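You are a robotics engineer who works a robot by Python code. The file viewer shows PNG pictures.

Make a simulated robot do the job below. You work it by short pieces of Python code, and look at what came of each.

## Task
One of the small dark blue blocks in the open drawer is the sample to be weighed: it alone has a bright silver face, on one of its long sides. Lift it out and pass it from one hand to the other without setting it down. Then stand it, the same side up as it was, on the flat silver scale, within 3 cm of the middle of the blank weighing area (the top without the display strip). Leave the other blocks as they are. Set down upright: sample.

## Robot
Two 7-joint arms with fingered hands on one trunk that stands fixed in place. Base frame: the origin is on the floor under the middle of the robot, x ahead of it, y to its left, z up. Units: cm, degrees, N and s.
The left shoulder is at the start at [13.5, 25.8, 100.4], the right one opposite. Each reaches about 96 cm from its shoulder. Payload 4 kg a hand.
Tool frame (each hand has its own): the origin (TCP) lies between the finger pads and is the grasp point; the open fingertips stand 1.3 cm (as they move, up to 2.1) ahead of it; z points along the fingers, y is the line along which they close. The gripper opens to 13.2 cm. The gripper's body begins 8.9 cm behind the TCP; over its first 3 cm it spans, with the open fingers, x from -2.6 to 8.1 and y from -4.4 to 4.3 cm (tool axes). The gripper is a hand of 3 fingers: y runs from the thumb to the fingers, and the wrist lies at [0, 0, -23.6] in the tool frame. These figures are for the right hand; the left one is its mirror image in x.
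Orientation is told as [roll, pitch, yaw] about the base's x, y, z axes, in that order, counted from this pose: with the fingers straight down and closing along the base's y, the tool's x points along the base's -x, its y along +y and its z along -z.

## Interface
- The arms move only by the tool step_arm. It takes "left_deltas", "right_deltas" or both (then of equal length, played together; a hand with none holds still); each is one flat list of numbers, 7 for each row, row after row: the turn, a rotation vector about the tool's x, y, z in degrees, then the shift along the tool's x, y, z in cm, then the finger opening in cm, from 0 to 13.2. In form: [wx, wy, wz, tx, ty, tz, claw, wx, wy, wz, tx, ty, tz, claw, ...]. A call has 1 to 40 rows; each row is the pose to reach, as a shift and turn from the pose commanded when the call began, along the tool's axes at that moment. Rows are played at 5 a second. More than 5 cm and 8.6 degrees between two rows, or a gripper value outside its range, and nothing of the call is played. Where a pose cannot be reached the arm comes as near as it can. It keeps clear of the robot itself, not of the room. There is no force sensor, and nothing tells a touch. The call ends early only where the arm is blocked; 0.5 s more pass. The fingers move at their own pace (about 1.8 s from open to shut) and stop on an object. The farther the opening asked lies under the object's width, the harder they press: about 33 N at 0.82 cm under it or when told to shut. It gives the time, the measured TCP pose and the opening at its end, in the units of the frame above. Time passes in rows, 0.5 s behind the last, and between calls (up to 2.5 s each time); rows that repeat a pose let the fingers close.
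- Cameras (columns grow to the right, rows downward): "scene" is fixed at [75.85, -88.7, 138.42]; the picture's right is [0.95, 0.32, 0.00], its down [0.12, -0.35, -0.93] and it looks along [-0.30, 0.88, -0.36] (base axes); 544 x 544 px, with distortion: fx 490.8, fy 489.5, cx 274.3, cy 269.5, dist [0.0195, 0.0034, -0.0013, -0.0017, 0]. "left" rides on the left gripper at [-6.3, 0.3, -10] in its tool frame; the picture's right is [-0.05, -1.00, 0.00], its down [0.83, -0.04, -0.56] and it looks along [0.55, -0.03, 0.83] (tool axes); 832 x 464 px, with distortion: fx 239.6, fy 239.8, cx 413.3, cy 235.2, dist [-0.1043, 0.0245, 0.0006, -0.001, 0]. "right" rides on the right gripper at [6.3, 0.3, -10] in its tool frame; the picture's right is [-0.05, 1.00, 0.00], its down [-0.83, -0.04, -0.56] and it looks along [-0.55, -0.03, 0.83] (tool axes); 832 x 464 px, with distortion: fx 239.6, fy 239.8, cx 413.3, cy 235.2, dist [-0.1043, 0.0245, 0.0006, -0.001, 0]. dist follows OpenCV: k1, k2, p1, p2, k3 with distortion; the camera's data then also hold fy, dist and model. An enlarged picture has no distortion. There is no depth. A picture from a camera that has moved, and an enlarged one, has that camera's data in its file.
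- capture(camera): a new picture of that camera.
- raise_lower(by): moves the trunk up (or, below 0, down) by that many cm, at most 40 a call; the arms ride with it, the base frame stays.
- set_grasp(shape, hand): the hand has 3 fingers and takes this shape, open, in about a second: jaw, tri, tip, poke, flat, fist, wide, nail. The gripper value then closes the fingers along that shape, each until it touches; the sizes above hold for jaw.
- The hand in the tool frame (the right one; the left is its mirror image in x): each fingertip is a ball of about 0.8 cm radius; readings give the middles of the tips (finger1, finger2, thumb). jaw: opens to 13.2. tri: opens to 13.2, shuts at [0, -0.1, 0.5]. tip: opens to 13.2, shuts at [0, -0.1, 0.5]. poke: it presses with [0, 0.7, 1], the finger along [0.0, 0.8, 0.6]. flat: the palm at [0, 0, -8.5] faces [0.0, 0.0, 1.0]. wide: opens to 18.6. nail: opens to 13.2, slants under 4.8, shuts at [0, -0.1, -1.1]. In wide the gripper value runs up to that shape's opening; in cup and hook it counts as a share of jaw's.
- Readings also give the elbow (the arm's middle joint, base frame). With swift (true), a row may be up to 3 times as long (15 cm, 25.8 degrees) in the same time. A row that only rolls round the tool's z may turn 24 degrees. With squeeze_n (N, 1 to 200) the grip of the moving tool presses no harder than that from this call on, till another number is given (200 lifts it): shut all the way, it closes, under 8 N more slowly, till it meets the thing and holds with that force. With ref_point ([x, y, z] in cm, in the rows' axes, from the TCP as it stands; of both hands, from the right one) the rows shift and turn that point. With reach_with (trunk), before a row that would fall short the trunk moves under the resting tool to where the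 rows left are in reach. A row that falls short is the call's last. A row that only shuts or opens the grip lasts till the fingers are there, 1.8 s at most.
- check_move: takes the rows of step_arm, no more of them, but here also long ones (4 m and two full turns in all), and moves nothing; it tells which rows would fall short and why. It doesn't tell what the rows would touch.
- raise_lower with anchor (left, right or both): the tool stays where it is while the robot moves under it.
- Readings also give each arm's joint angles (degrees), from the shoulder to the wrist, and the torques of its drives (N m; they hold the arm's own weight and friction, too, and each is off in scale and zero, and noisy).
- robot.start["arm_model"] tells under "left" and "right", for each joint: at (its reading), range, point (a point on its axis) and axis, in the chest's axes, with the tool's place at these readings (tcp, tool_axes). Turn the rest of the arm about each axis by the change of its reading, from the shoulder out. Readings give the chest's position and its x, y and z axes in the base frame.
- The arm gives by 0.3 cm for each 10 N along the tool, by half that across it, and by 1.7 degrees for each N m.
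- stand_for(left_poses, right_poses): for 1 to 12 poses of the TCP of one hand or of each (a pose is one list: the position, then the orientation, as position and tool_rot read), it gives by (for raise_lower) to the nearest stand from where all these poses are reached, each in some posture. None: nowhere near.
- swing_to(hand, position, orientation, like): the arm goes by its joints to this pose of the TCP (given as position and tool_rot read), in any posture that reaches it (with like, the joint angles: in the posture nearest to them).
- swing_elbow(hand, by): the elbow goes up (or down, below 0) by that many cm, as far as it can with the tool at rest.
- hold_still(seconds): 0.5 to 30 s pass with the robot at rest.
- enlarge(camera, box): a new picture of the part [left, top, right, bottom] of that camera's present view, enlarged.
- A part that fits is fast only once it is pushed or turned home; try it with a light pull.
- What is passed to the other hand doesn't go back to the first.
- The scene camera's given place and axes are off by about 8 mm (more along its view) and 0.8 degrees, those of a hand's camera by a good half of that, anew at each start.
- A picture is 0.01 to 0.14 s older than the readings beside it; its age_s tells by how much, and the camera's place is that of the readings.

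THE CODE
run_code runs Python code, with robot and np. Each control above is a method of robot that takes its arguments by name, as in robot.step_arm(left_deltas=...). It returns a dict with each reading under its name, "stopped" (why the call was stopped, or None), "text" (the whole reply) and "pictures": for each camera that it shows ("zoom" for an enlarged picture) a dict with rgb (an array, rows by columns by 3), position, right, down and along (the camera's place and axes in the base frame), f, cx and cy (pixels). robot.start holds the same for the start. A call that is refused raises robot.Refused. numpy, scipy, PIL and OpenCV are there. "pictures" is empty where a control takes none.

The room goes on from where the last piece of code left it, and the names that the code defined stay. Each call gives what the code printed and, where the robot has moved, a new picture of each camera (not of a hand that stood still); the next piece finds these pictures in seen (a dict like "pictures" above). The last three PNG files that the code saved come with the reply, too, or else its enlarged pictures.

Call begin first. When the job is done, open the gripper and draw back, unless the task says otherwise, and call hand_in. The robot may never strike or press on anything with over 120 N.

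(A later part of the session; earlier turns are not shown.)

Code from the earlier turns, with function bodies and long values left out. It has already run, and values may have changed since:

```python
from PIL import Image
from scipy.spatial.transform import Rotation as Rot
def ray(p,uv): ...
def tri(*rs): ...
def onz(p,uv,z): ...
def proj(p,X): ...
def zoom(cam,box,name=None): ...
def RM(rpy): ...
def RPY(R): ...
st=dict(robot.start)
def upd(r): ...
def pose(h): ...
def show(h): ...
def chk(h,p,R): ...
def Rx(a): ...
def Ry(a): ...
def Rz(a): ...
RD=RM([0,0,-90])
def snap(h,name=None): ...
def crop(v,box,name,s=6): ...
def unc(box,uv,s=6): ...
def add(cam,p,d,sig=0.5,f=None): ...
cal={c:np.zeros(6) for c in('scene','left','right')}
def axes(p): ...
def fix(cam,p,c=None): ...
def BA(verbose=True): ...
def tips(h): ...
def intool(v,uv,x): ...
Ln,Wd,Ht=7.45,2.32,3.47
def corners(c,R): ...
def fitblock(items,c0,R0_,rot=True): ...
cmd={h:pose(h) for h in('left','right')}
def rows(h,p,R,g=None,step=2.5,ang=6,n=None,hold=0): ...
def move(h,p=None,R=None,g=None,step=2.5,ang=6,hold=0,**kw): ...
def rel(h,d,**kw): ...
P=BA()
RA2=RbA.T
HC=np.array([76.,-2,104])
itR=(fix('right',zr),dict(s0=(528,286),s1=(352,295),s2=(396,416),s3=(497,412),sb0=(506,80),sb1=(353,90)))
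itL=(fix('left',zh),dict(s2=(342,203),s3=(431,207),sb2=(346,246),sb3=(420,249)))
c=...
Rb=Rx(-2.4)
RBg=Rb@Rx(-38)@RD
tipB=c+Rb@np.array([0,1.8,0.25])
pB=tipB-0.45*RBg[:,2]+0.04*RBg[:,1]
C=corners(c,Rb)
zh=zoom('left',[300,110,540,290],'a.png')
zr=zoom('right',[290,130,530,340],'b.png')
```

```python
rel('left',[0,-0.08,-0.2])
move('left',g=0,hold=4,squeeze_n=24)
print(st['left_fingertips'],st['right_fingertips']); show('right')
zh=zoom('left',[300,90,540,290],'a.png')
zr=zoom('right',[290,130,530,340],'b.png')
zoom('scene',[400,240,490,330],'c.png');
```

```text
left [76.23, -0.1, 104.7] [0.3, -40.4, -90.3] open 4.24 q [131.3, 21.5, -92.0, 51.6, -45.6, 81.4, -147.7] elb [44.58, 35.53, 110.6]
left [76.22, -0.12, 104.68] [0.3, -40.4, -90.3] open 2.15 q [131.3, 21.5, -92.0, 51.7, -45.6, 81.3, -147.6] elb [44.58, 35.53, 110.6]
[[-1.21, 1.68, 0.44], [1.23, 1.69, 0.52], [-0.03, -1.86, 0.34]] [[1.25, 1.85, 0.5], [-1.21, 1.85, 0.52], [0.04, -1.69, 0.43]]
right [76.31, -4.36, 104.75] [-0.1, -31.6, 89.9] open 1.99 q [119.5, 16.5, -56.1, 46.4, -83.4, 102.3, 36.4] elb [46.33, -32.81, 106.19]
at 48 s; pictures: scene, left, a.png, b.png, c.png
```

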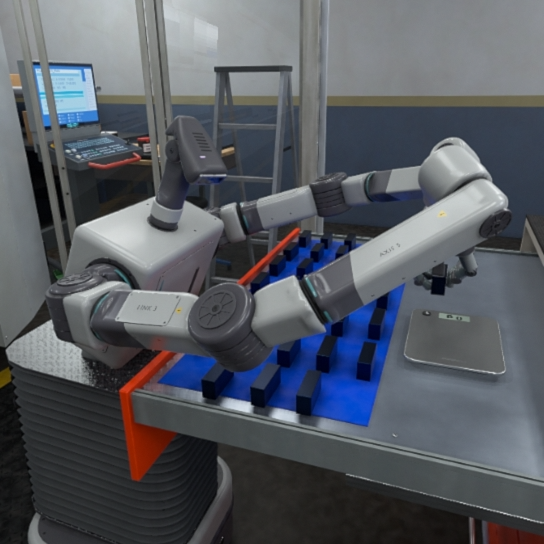

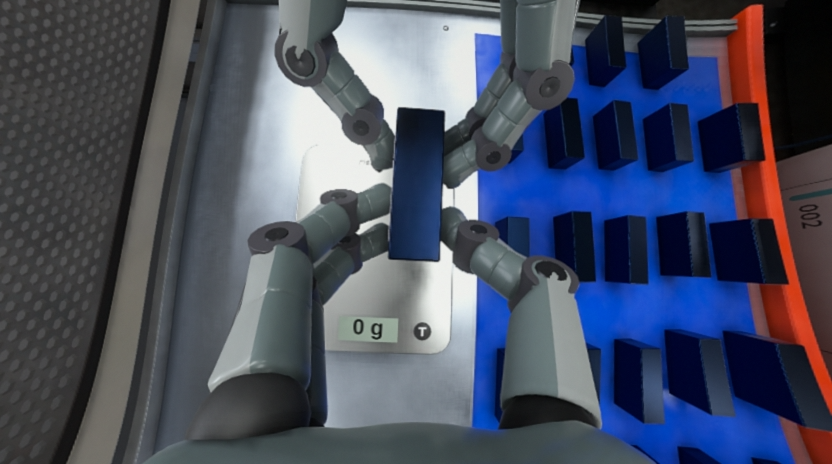

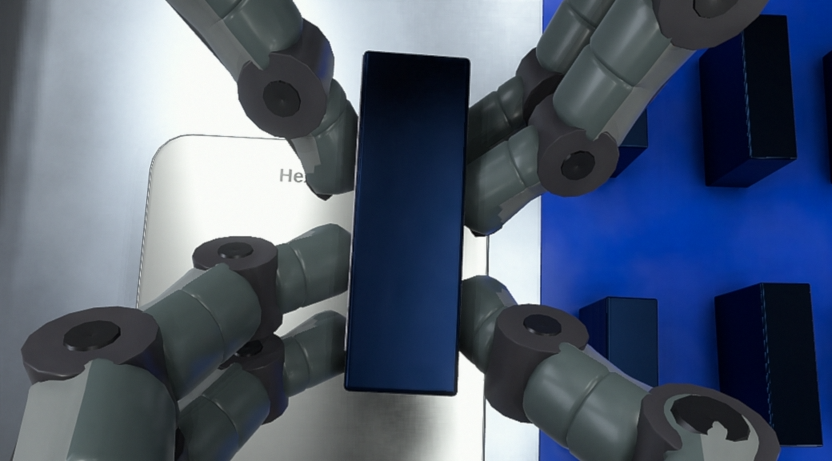

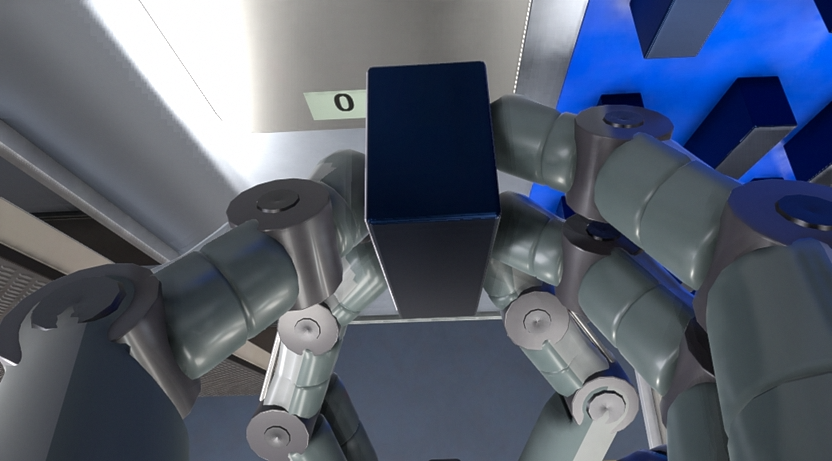

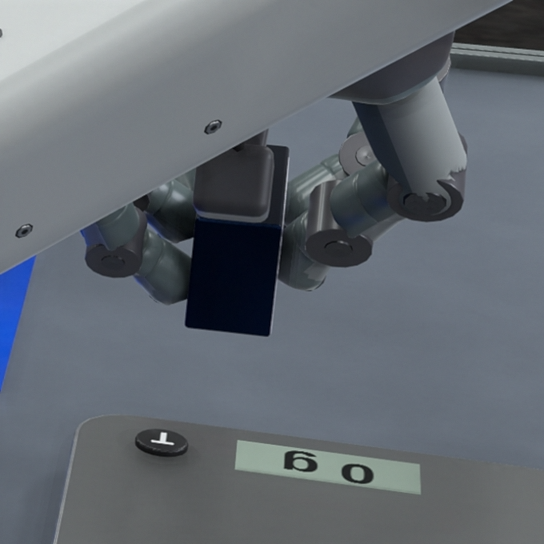

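```python
cH,RH=fitblock([(fix('left',zh),dict(s0=(470,58),s1=(364,51),s2=(344,391),s3=(457,396))),(fix('right',zr),dict(s0=(500,216),s1=(365,224),s2=(399,317),s3=(476,314),sb0=(484,61),sb1=(367,68)))],c,Rb)
print(cH,Rot.from_matrix(RH).as_euler('xyz',degrees=True))
move('right',g=5.5,hold=3)
move('right',cmd['right'][0]-5*cmd['right'][1][:,2],step=1.2)
rel('right',[0,-6,1],step=2,hold=1)
show('left')
zh=zoom('left',[300,90,540,290],'a.png')
zr=zoom('right',[330,90,500,230],'b.png')
zs3=zoom('scene',[400,240,490,330],'c.png');
```

```text
fit rms 2.0204301993432066
[ 76.24  -2.13 104.15] [-1.89 -0.45 -0.51]
right [76.18, -4.27, 104.74] [-0.1, -31.6, 89.9] open 5.49 q [119.5, 16.5, -56.1, 46.4, -83.3, 102.3, 36.3] elb [46.23, -32.91, 106.01]
right [76.17, -6.92, 109.14] [0.3, -31.6, 89.9] open 5.49 q [124.5, 16.0, -55.8, 40.1, -82.6, 106.8, 33.6] elb [45.92, -32.49, 109.09]
right [76.3, -12.8, 110.13] [0.3, -31.7, 89.8] open 5.49 q [125.5, 20.7, -55.6, 39.2, -82.1, 110.3, 29.6] elb [44.86, -35.35, 109.31]
left [76.37, -0.06, 104.68] [0.3, -40.4, -90.3] open 2.15 q [131.3, 21.5, -92.1, 51.6, -45.6, 81.4, -147.7] elb [44.27, 35.05, 110.62]
at 53 s; pictures: scene, right, a.png, b.png, c.png
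```

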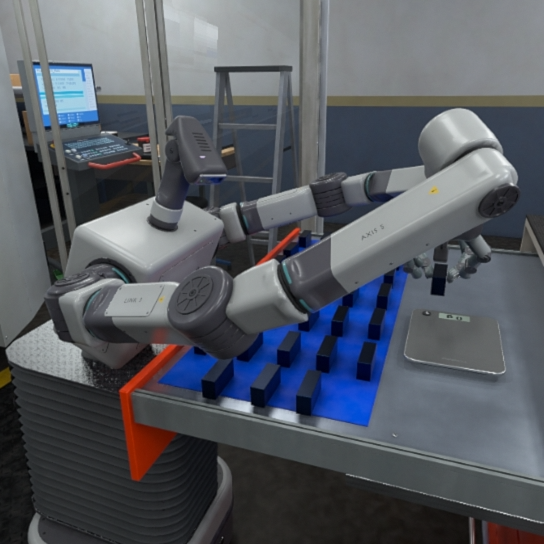

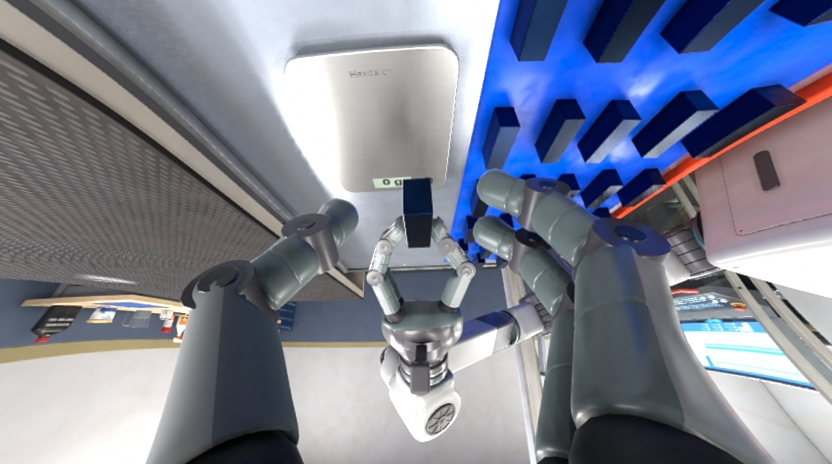

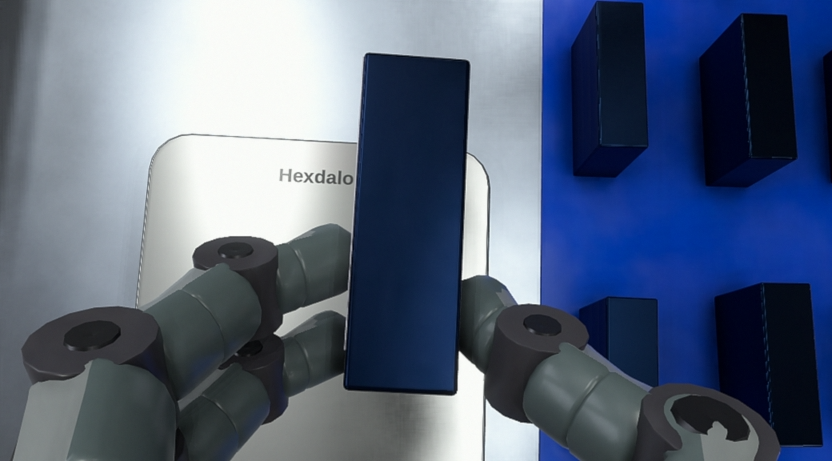

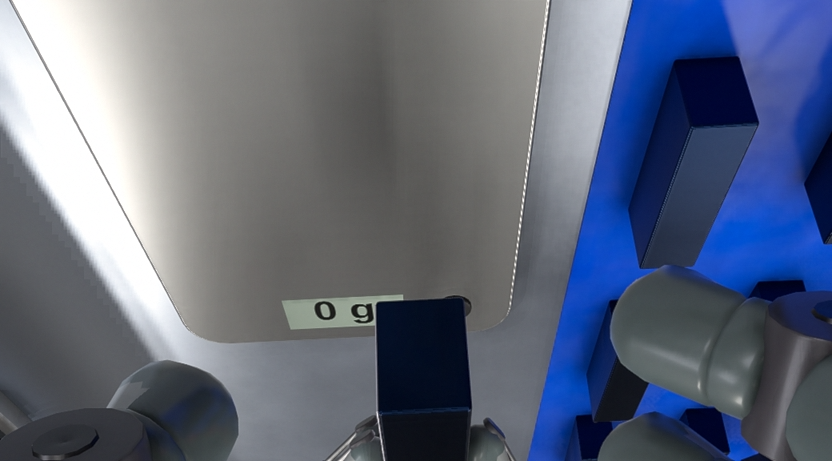

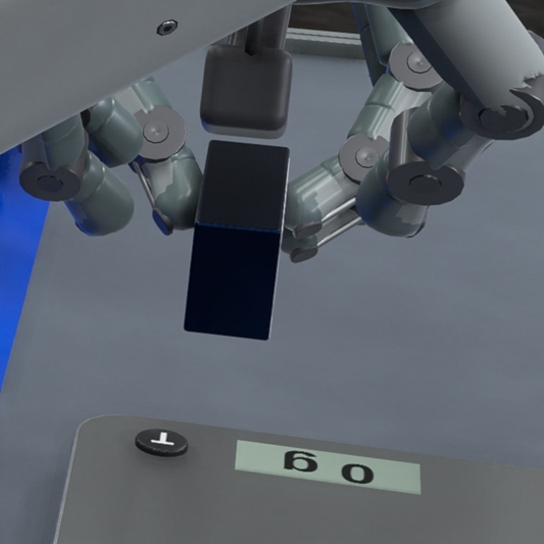

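```python
cH,RH=fitblock([(fix('left',zh),dict(s0=(470,60),s1=(364,53),s2=(343,390),s3=(457,395))),(fix('right',zr),dict(s0=(471,408),s1=(376,413),sb0=(464,299),sb1=(376,302)))],cH,RH)
print(cH,Rot.from_matrix(RH).as_euler('xyz',degrees=True))
p,R=cmd['left']; cB=R.T@(cH-p); RbB=R.T@RH
move('right',[63,-16,105],Rz(-50)@RA2,g=10,step=2.5,hold=1)
SC=np.array([80.43,-2.0,91.78+Ht/2])
RP=RbB.T; pP=SC-RP@cB; print(pP,RPY(RP))
chk('left',pP,RP)
move('left',pP+[0,0,6],RP,step=1.5)
move('left',pP+[0,0,2],RP,step=1.2,hold=1)
zh=zoom('left',[300,90,540,290],'a.png')
u=proj(fix('right',snap('right')),SC+[0,0,1])[0]; print(u)
zr=zoom('right',[int(u[0]-72),int(u[1]-40),int(u[0]+72),int(u[1]+40)],'b.png')
zs3=zoom('scene',[410,285,500,375],'c.png');
```

```text
fit rms 2.0055683236680775
[ 76.27  -2.11 104.15] [ 1.26 -0.63 -0.55]
right [63.01, -16.07, 105.21] [-0.5, -31.9, 40.5] open 9.83 q [114.9, 50.0, -51.6, 101.9, -88.1, 97.2, 101.9] elb [37.19, -50.17, 103.55]
[80.38 -0.04 93.79] [ -0.86 -41.65 -88.89]
every row is in reach
left fingertips at the last pose, as now bent (base frame): [[82.2, -1.1, 94.4], [82.2, 0.7, 92.8], [78.7, -0.1, 93.7]]
left [80.64, 0.22, 99.97] [-1.2, -41.4, -89.0] open 2.1 q [126.0, 16.2, -92.7, 39.7, -45.1, 82.5, -154.9] elb [46.17, 32.23, 108.07]
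left [80.49, 0.11, 95.99] [-1.0, -41.6, -89.0] open 2.07 q [122.8, 18.8, -92.4, 44.8, -46.6, 78.3, -155.0] elb [46.23, 33.87, 106.38]
[416.25 226.72]
at 59 s; pictures: scene, right, left, a.png, b.png, c.png
```

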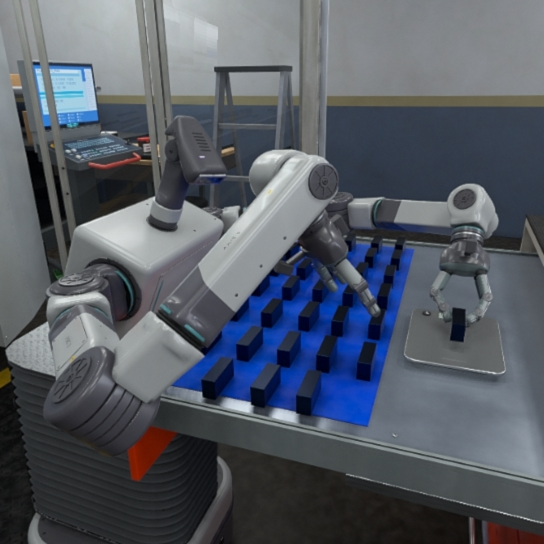

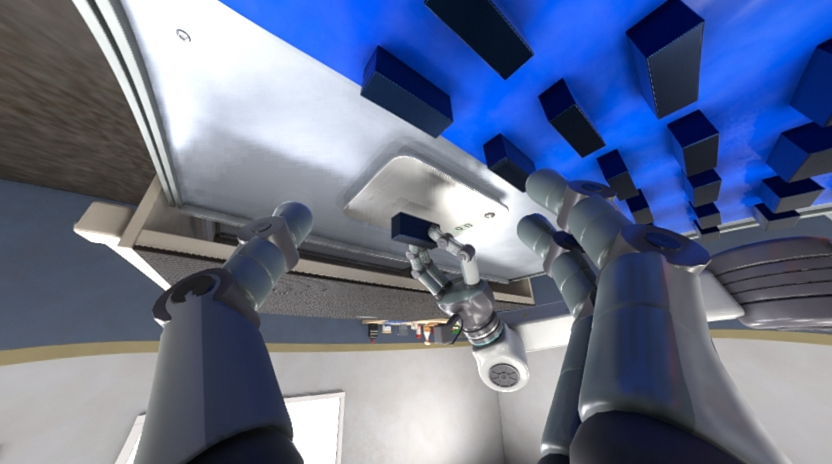

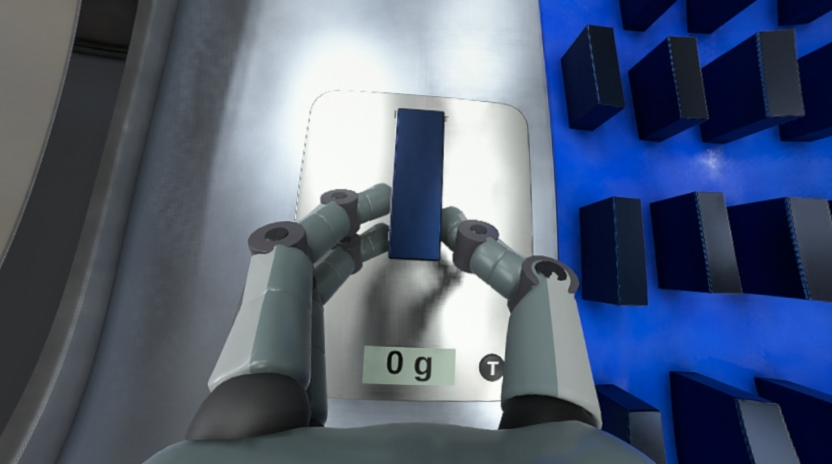

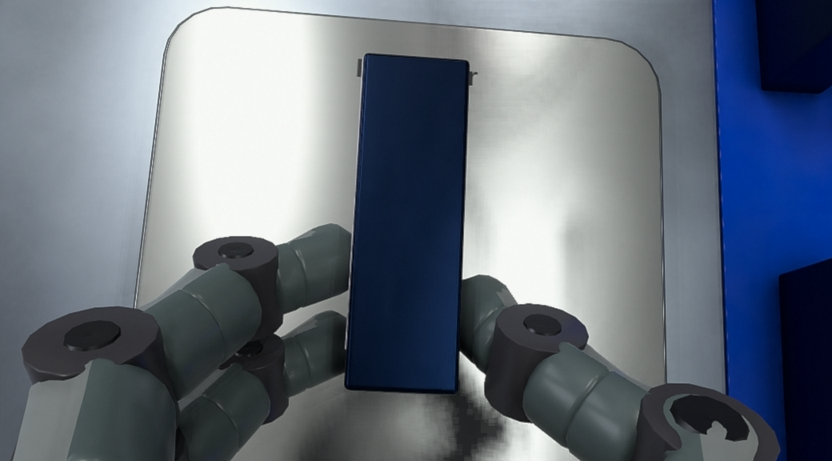

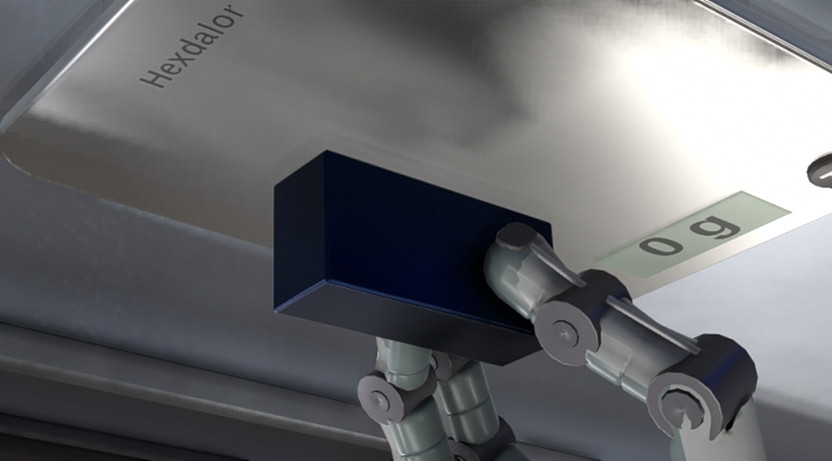

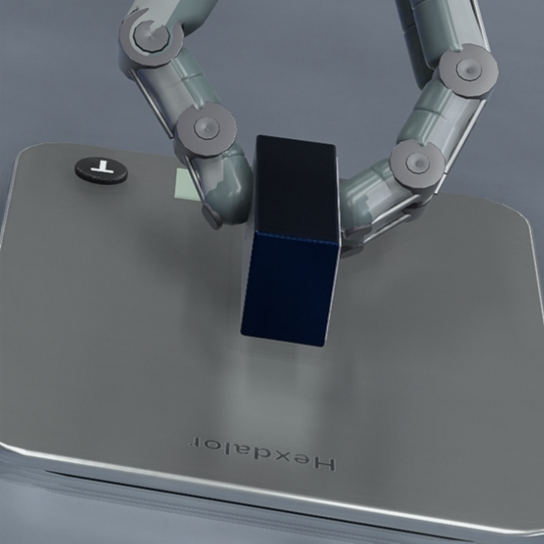

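```python
iL=(fix('left',zh),dict(s0=(470,60),s1=(364,53),s2=(344,389),s3=(457,394)))
iR=(fix('right',zr),dict(s0=(327,279),s1=(274,313),sb0=(326,150),sb1=(274,187),sb3=(551,223),s2=(502,366)))
iS=(fix('scene',zs3),dict(s0=(255,232),s1=(341,242),s2=(336,144),s3=(257,135),sb0=(240,336),sb1=(324,347)))
for it in([iR],[iS],[iL,iR,iS]):
    c,Rb=fitblock(it,SC+[0,0,2],np.eye(3)); print(c,Rot.from_matrix(Rb).as_euler('xyz',degrees=True))
print('L tips in block',(tips('left')-c)@Rb)
f=fix('right',zr)
for k,uv in dict(d0=(741,191),d1=(598,259),d3=(791,212)).items(): print(k,proj(f,P[k]),uv,onz(f,uv,91.78),P[k])
```

```text
fit rms 0.32895116276965364
[80.69 -1.71 95.19] [-0.84  0.08  0.65]
fit rms 0.21414505364467232
[80.69 -2.9  95.9 ] [-2.02 -0.12 -0.17]
fit rms 1.613372177298355
[80.46 -1.95 95.4 ] [-1.49  0.7  -0.21]
L tips in block [[ 1.71  0.85  1.08]
 [ 1.7   2.66 -0.55]
 [-1.84  1.78  0.4 ]]
d0 [[730.78 194.4 ]] (741, 191) [77.08  7.44 91.78] [77.47  7.45 91.72]
d1 [[584.27 267.27]] (598, 259) [82.79  7.36 91.78] [83.46  7.41 91.8 ]
d3 [[781.35 216.87]] (791, 212) [77.09  9.75 91.78] [77.47  9.78 91.78]
at 59 s; pictures: none, as the robot has not moved
```

```python
p,R=cmd['left']; cc=SC+[0,0,1.9]
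Rn=Rx(1.2)@R; pn=cc+Rx(1.2)@(p-cc)
move('left',pn+[0,0,-1.3],Rn,step=0.5,hold=1)
def disp():
    return zoom('left',[330,320,510,420])['rgb'][::2,::2]
ims=[disp()]
for i in range(2):
    rel('left',[0,0,-0.22],hold=1); ims.append(disp())
Image.fromarray(np.hstack(ims)).save('a.png')
zr=zoom('right',[344,180,488,260],'b.png')
zs3=zoom('scene',[410,285,500,375],'c.png');
```

```text
left [80.51, 0.1, 94.76] [-1.1, -40.6, -88.6] open 2.07 q [122.3, 18.8, -92.9, 45.3, -47.4, 77.7, -154.8] elb [46.18, 33.89, 106.05]
left [80.44, 0.12, 94.48] [-1.0, -40.7, -88.8] open 2.07 q [122.2, 19.1, -92.9, 45.8, -47.6, 77.5, -154.8] elb [46.18, 33.86, 105.81]
left [80.49, 0.27, 94.32] [-1.1, -40.5, -88.8] open 2.07 q [122.6, 19.2, -95.2, 46.0, -45.6, 76.7, -155.5] elb [46.34, 34.13, 106.06]
at 62 s; pictures: scene, left, a.png, b.png, c.png
```

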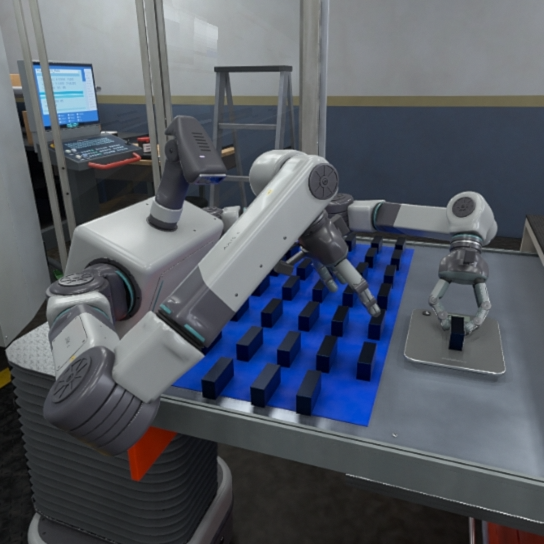

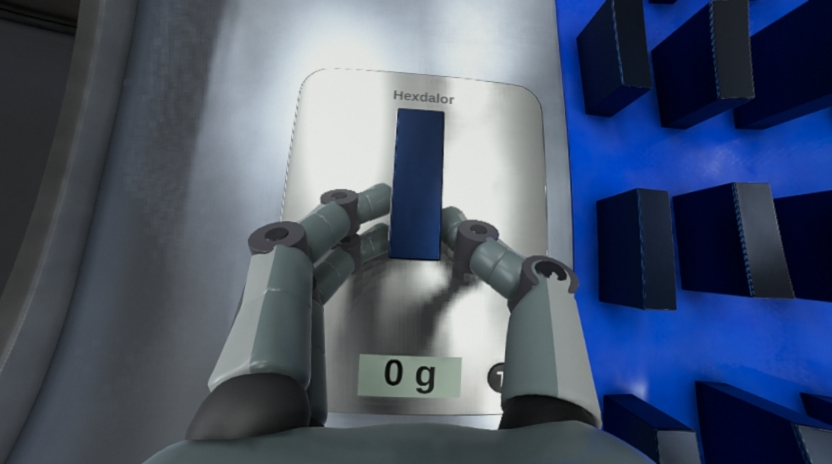

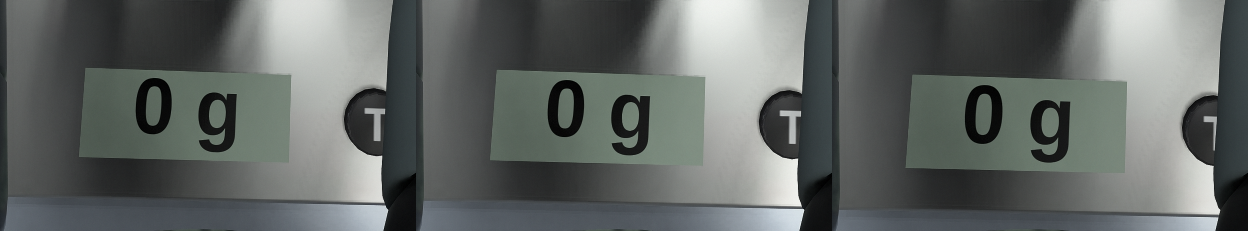

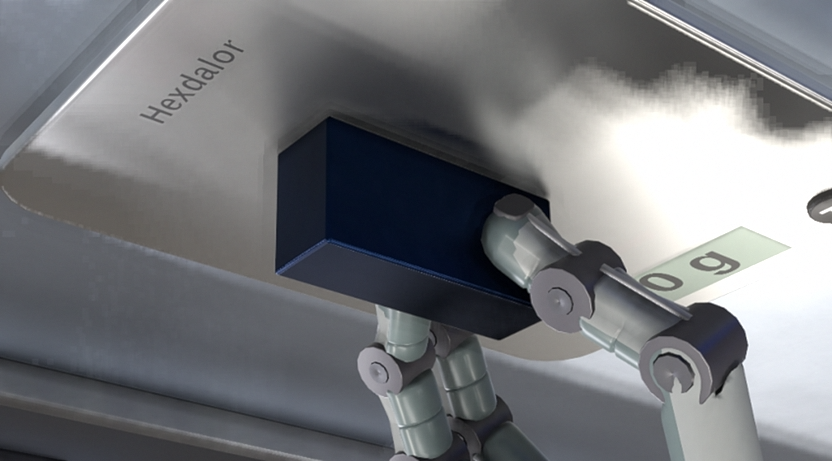

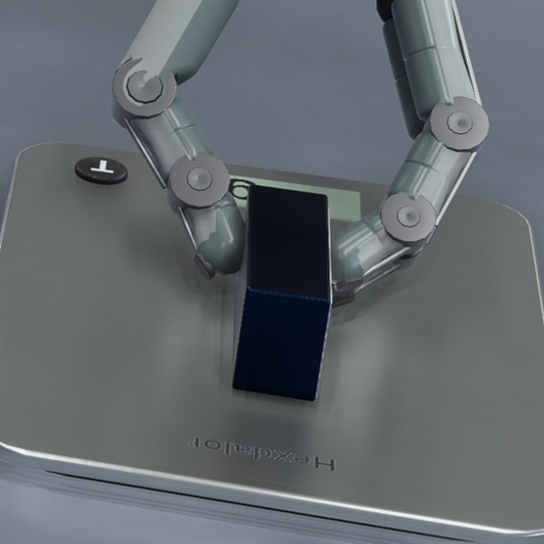

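```python
def ink(a):
    g=a.mean(2); sub=g[85:160,90:285]
    return int((sub<0.45*np.median(sub)).sum())
ims=[disp()]; i0=ink(ims[0]); print(i0)
for i in range(3):
    rel('left',[0,0,-0.15],hold=2); ims.append(disp()); k=ink(ims[-1]); print(k)
    if abs(k-i0)>0.15*i0: break
Image.fromarray(np.hstack(ims)).save('a.png')
zr=zoom('right',[344,180,488,260],'b.png')
zs3=zoom('scene',[410,285,500,375],'c.png');
```

```text
2641
left [80.59, 0.13, 94.05] [-1.0, -40.5, -88.7] open 2.07 q [122.5, 19.0, -95.2, 45.8, -45.5, 76.6, -155.7] elb [46.01, 33.88, 105.98]
2639
left [80.32, 0.12, 94.1] [-0.9, -40.7, -89.0] open 2.1 q [122.4, 19.3, -95.2, 46.3, -45.6, 76.4, -155.7] elb [46.1, 34.54, 105.64]
4089
at 64 s; pictures: scene, a.png, b.png, c.png
```

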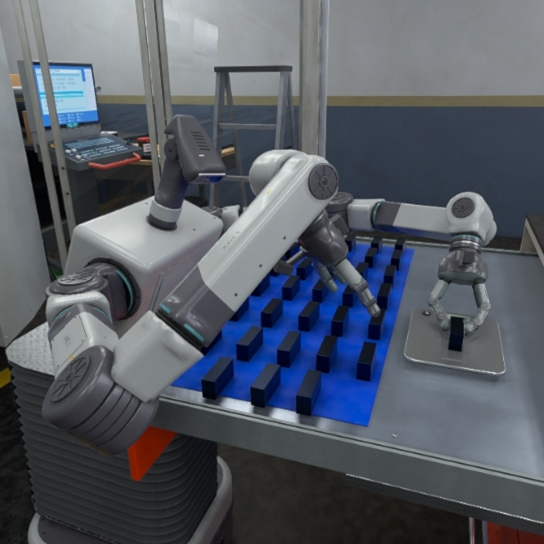

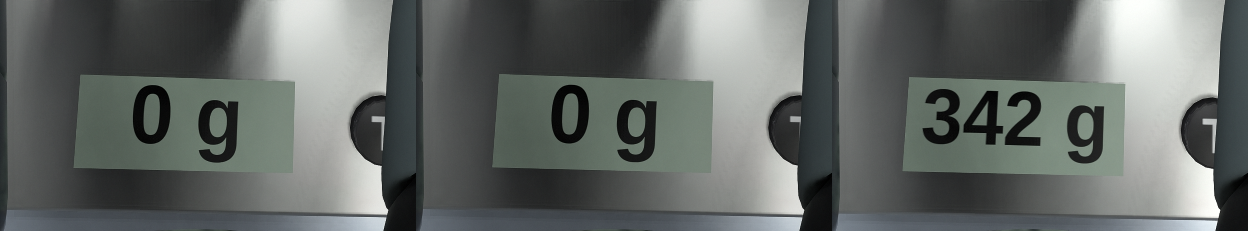

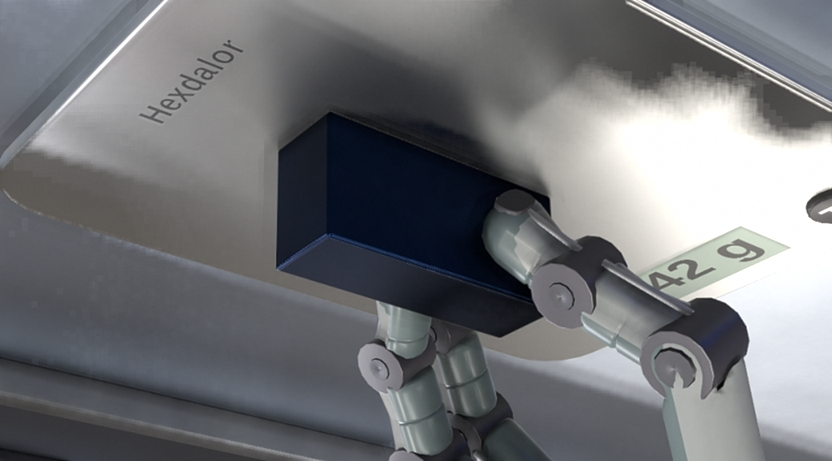

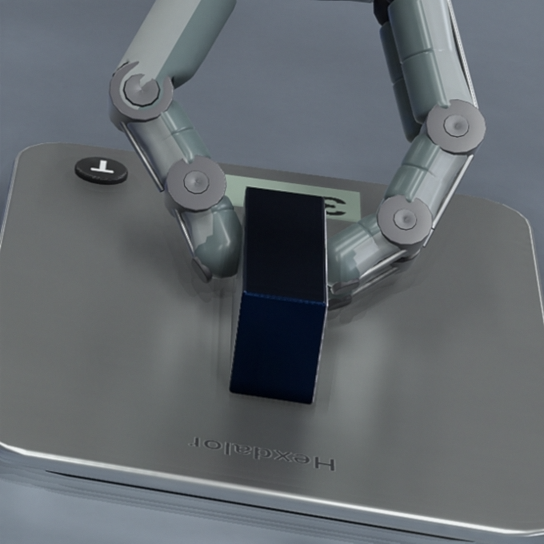

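```python
move('left',g=3.0,hold=2)
move('left',g=4.8,hold=1)
rel('left',[0,1.0,2.0],step=0.7)
rel('left',[0,4,9],step=1.8,hold=1)
zh=zoom('left',[270,60,590,300],'a.png')
zr=zoom('right',[330,140,520,270],'b.png')
zs3=zoom('scene',[395,290,515,390],'c.png');
```

```text
left [80.37, 0.17, 94.08] [-1.0, -40.7, -88.9] open 2.96 q [122.4, 19.3, -95.2, 46.2, -45.6, 76.4, -155.7] elb [46.1, 34.54, 105.64]
left [80.37, 0.16, 94.08] [-1.0, -40.7, -88.9] open 4.77 q [122.4, 19.3, -95.2, 46.2, -45.6, 76.4, -155.7] elb [46.1, 34.54, 105.64]
left [80.45, 1.16, 96.05] [-1.1, -40.6, -88.8] open 4.77 q [123.8, 19.6, -94.6, 45.2, -45.4, 78.5, -155.5] elb [45.64, 34.32, 106.56]
left [80.35, 5.07, 104.88] [-1.1, -40.4, -88.8] open 4.77 q [130.2, 18.1, -93.0, 35.8, -44.3, 89.4, -156.2] elb [45.25, 33.54, 110.76]
at 70 s; pictures: scene, left, a.png, b.png, c.png
```

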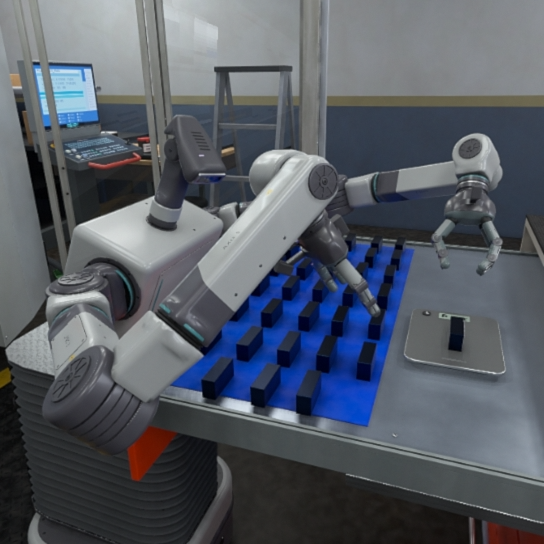

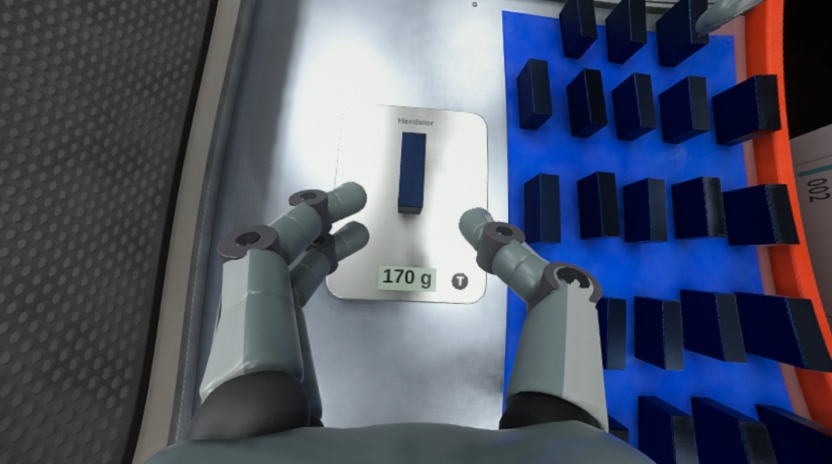

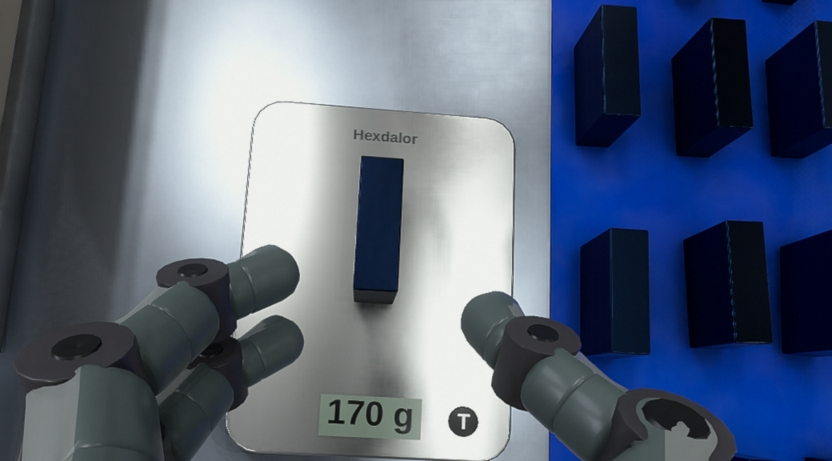

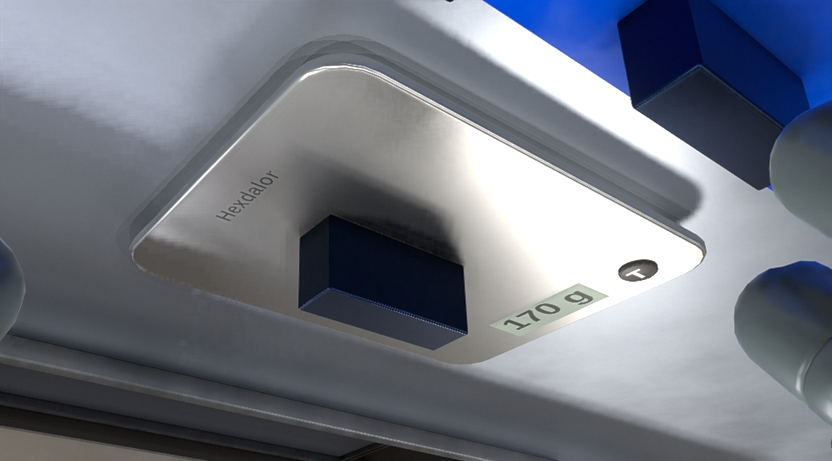

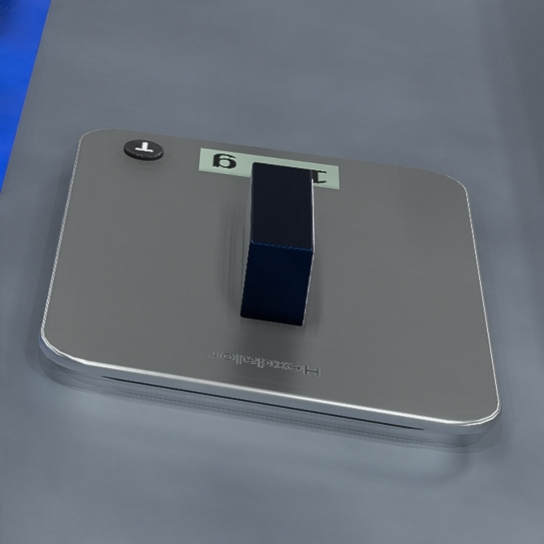

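```python
f=fix('left',zh)
top=np.array([onz(f,uv,91.78+Ht) for uv in[(361,156),(404,158),(398,291),(354,289)]]); print('block centre',top.mean(0))
for n,uv in dict(xp=(246,190),xm=(514,200),ym=(385,109),disp=(371,397)).items(): print(n,onz(f,uv,91.78))
move('left',[68,16,114],g=13.2,step=2.5)
move('right',[56,-26,113],Rz(-20)@RA2,g=13.2,step=2.5)
move('right',[47,-42,114],RM([0,0,0]),step=2.5,hold=2)
a=robot.start['pictures']['scene']['rgb']; b=robot.capture(camera='scene')['pictures']['scene']['rgb']
im=np.vstack([a[215:440,110:520],b[215:440,110:520]])
Image.fromarray(im).resize((1025,1125),Image.BICUBIC).save('a.png')
zn=zoom('scene',[150,310,260,420],'b.png')
zoom('left',[250,60,480,260],'c.png');
```

```text
block centre [80.39 -1.88 95.25]
xp [88.61 -4.81 91.78]
xm [71.82 -5.36 91.78]
ym [ 80.3  -10.89  91.78]
disp [80.27  7.47 91.78]
left [67.9, 16.13, 114.12] [-0.9, -40.4, -88.7] open 13.14 q [137.9, 43.2, -87.0, 65.5, -44.8, 94.6, -144.3] elb [37.24, 47.01, 112.93]
right [55.93, -26.01, 113.22] [-0.1, -31.6, 70.3] open 13.19 q [119.2, 59.8, -47.6, 91.9, -65.6, 109.0, 66.0] elb [32.13, -54.1, 105.07]
DEVIATION time: 77.6
left_position: [67.9, 16.03, 114.19]
left_tool_rot: [-0.6, -40.5, -89.0]
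left_opening: 13.14
left_shape: jaw
left_fingertips: [[-1.19, 7.4, 0.49], [1.19, 7.39, 0.48], [-0.03, -7.6, 0.52]]
left_joint angles: [140.7, 43.3, -90.6, 65.6, -42.6, 93.8, -145.2]
left_joint torques: [18.95, -3.25, 8.4, -1.3, 1.13, -0.33, -0.11]
left_elbow: [37.01, 46.8, 113.47]
right_position: [50.36, -36.39, 11
right [50.36, -36.39, 113.7] [4.7, -11.2, 23.2] open 13.19 q [170.5, 70.0, -103.4, 92.9, -62.0, 117.0, 97.5] elb [21.47, -56.56, 112.42]
at 78 s; pictures: scene, right, left, a.png, b.png, c.png
```

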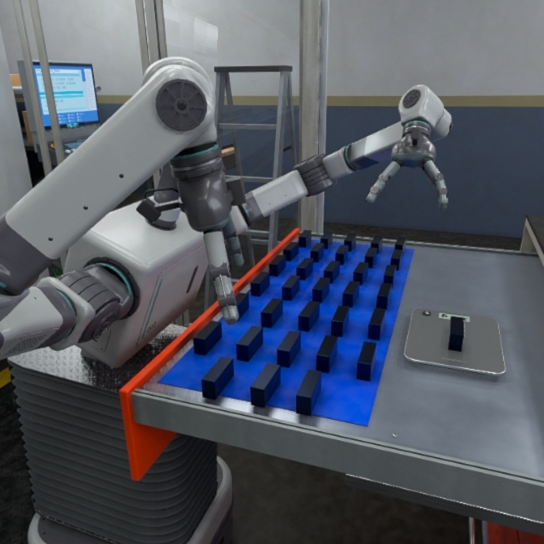

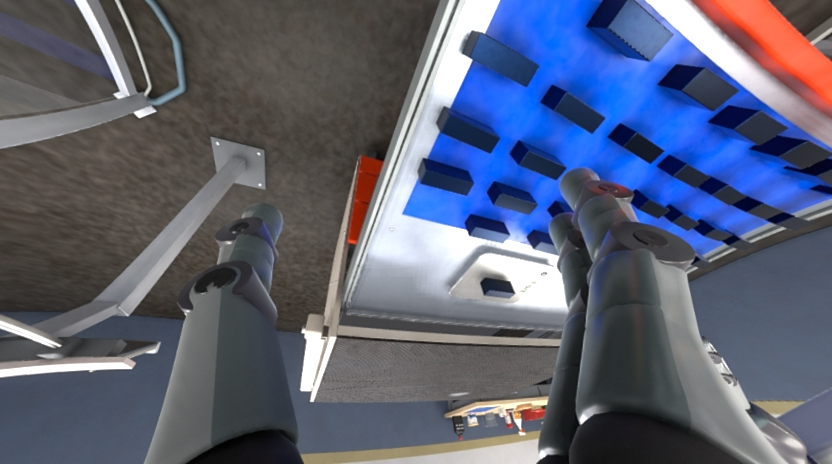

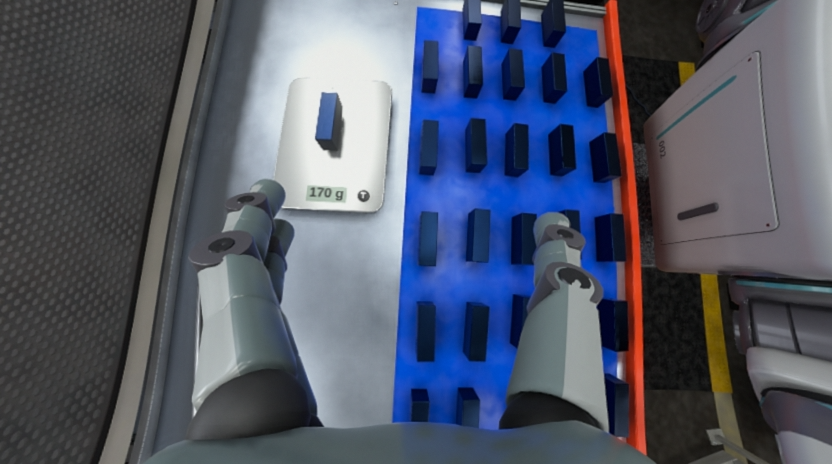

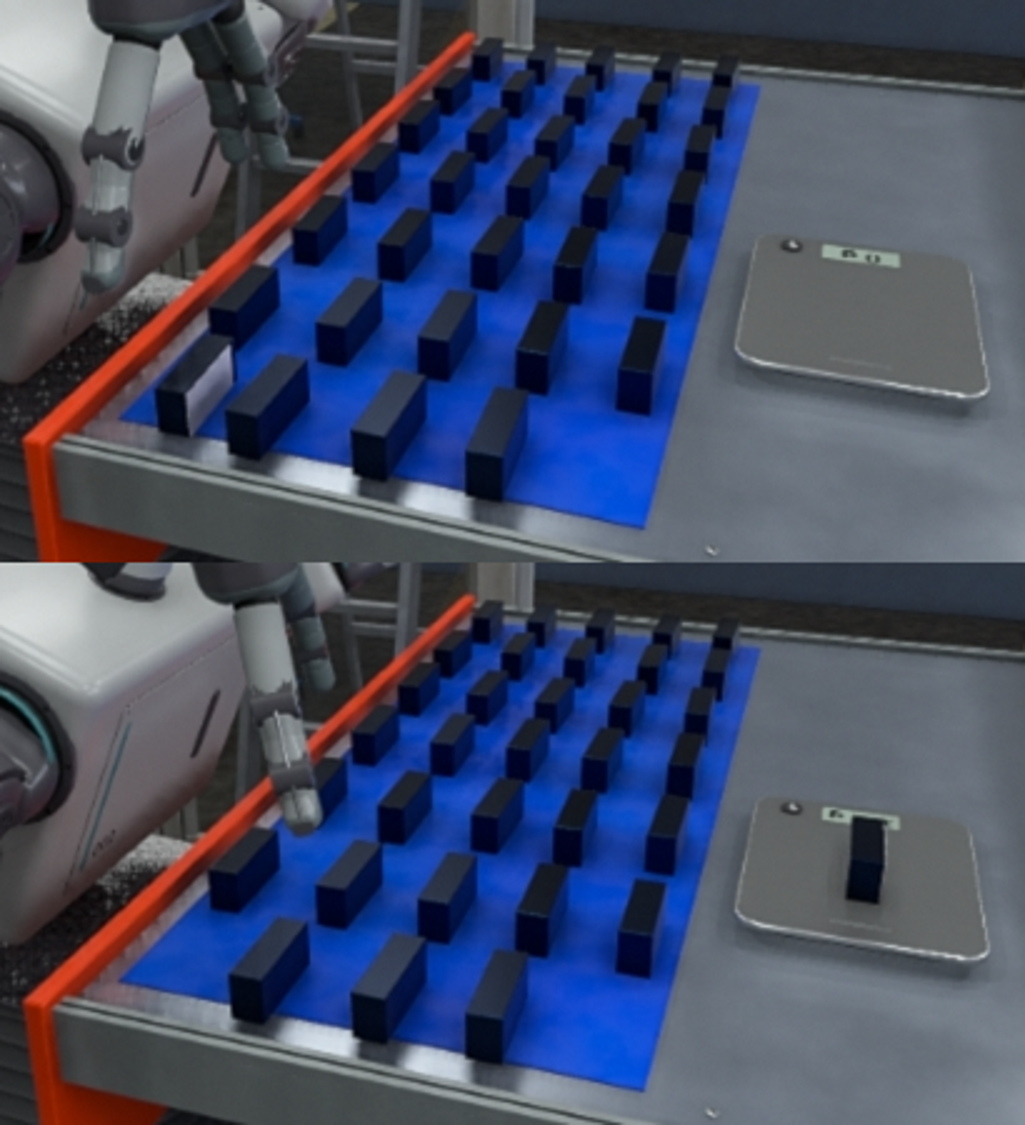

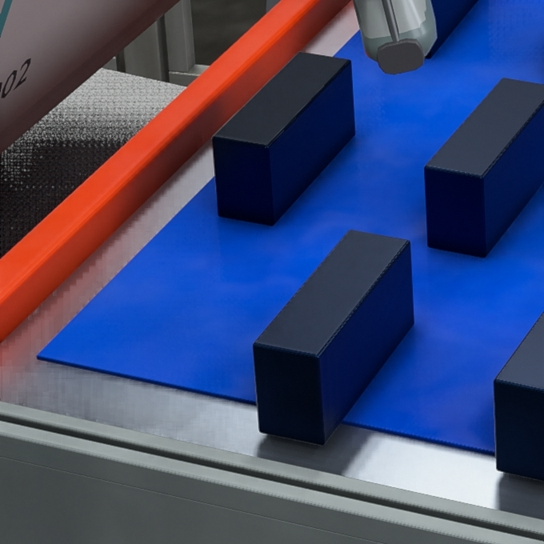

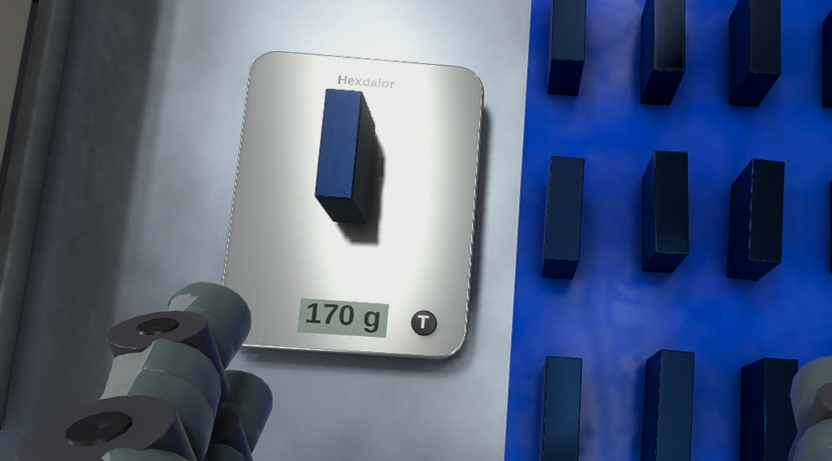

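Request:
hand_in()

```text
Handed in.
```

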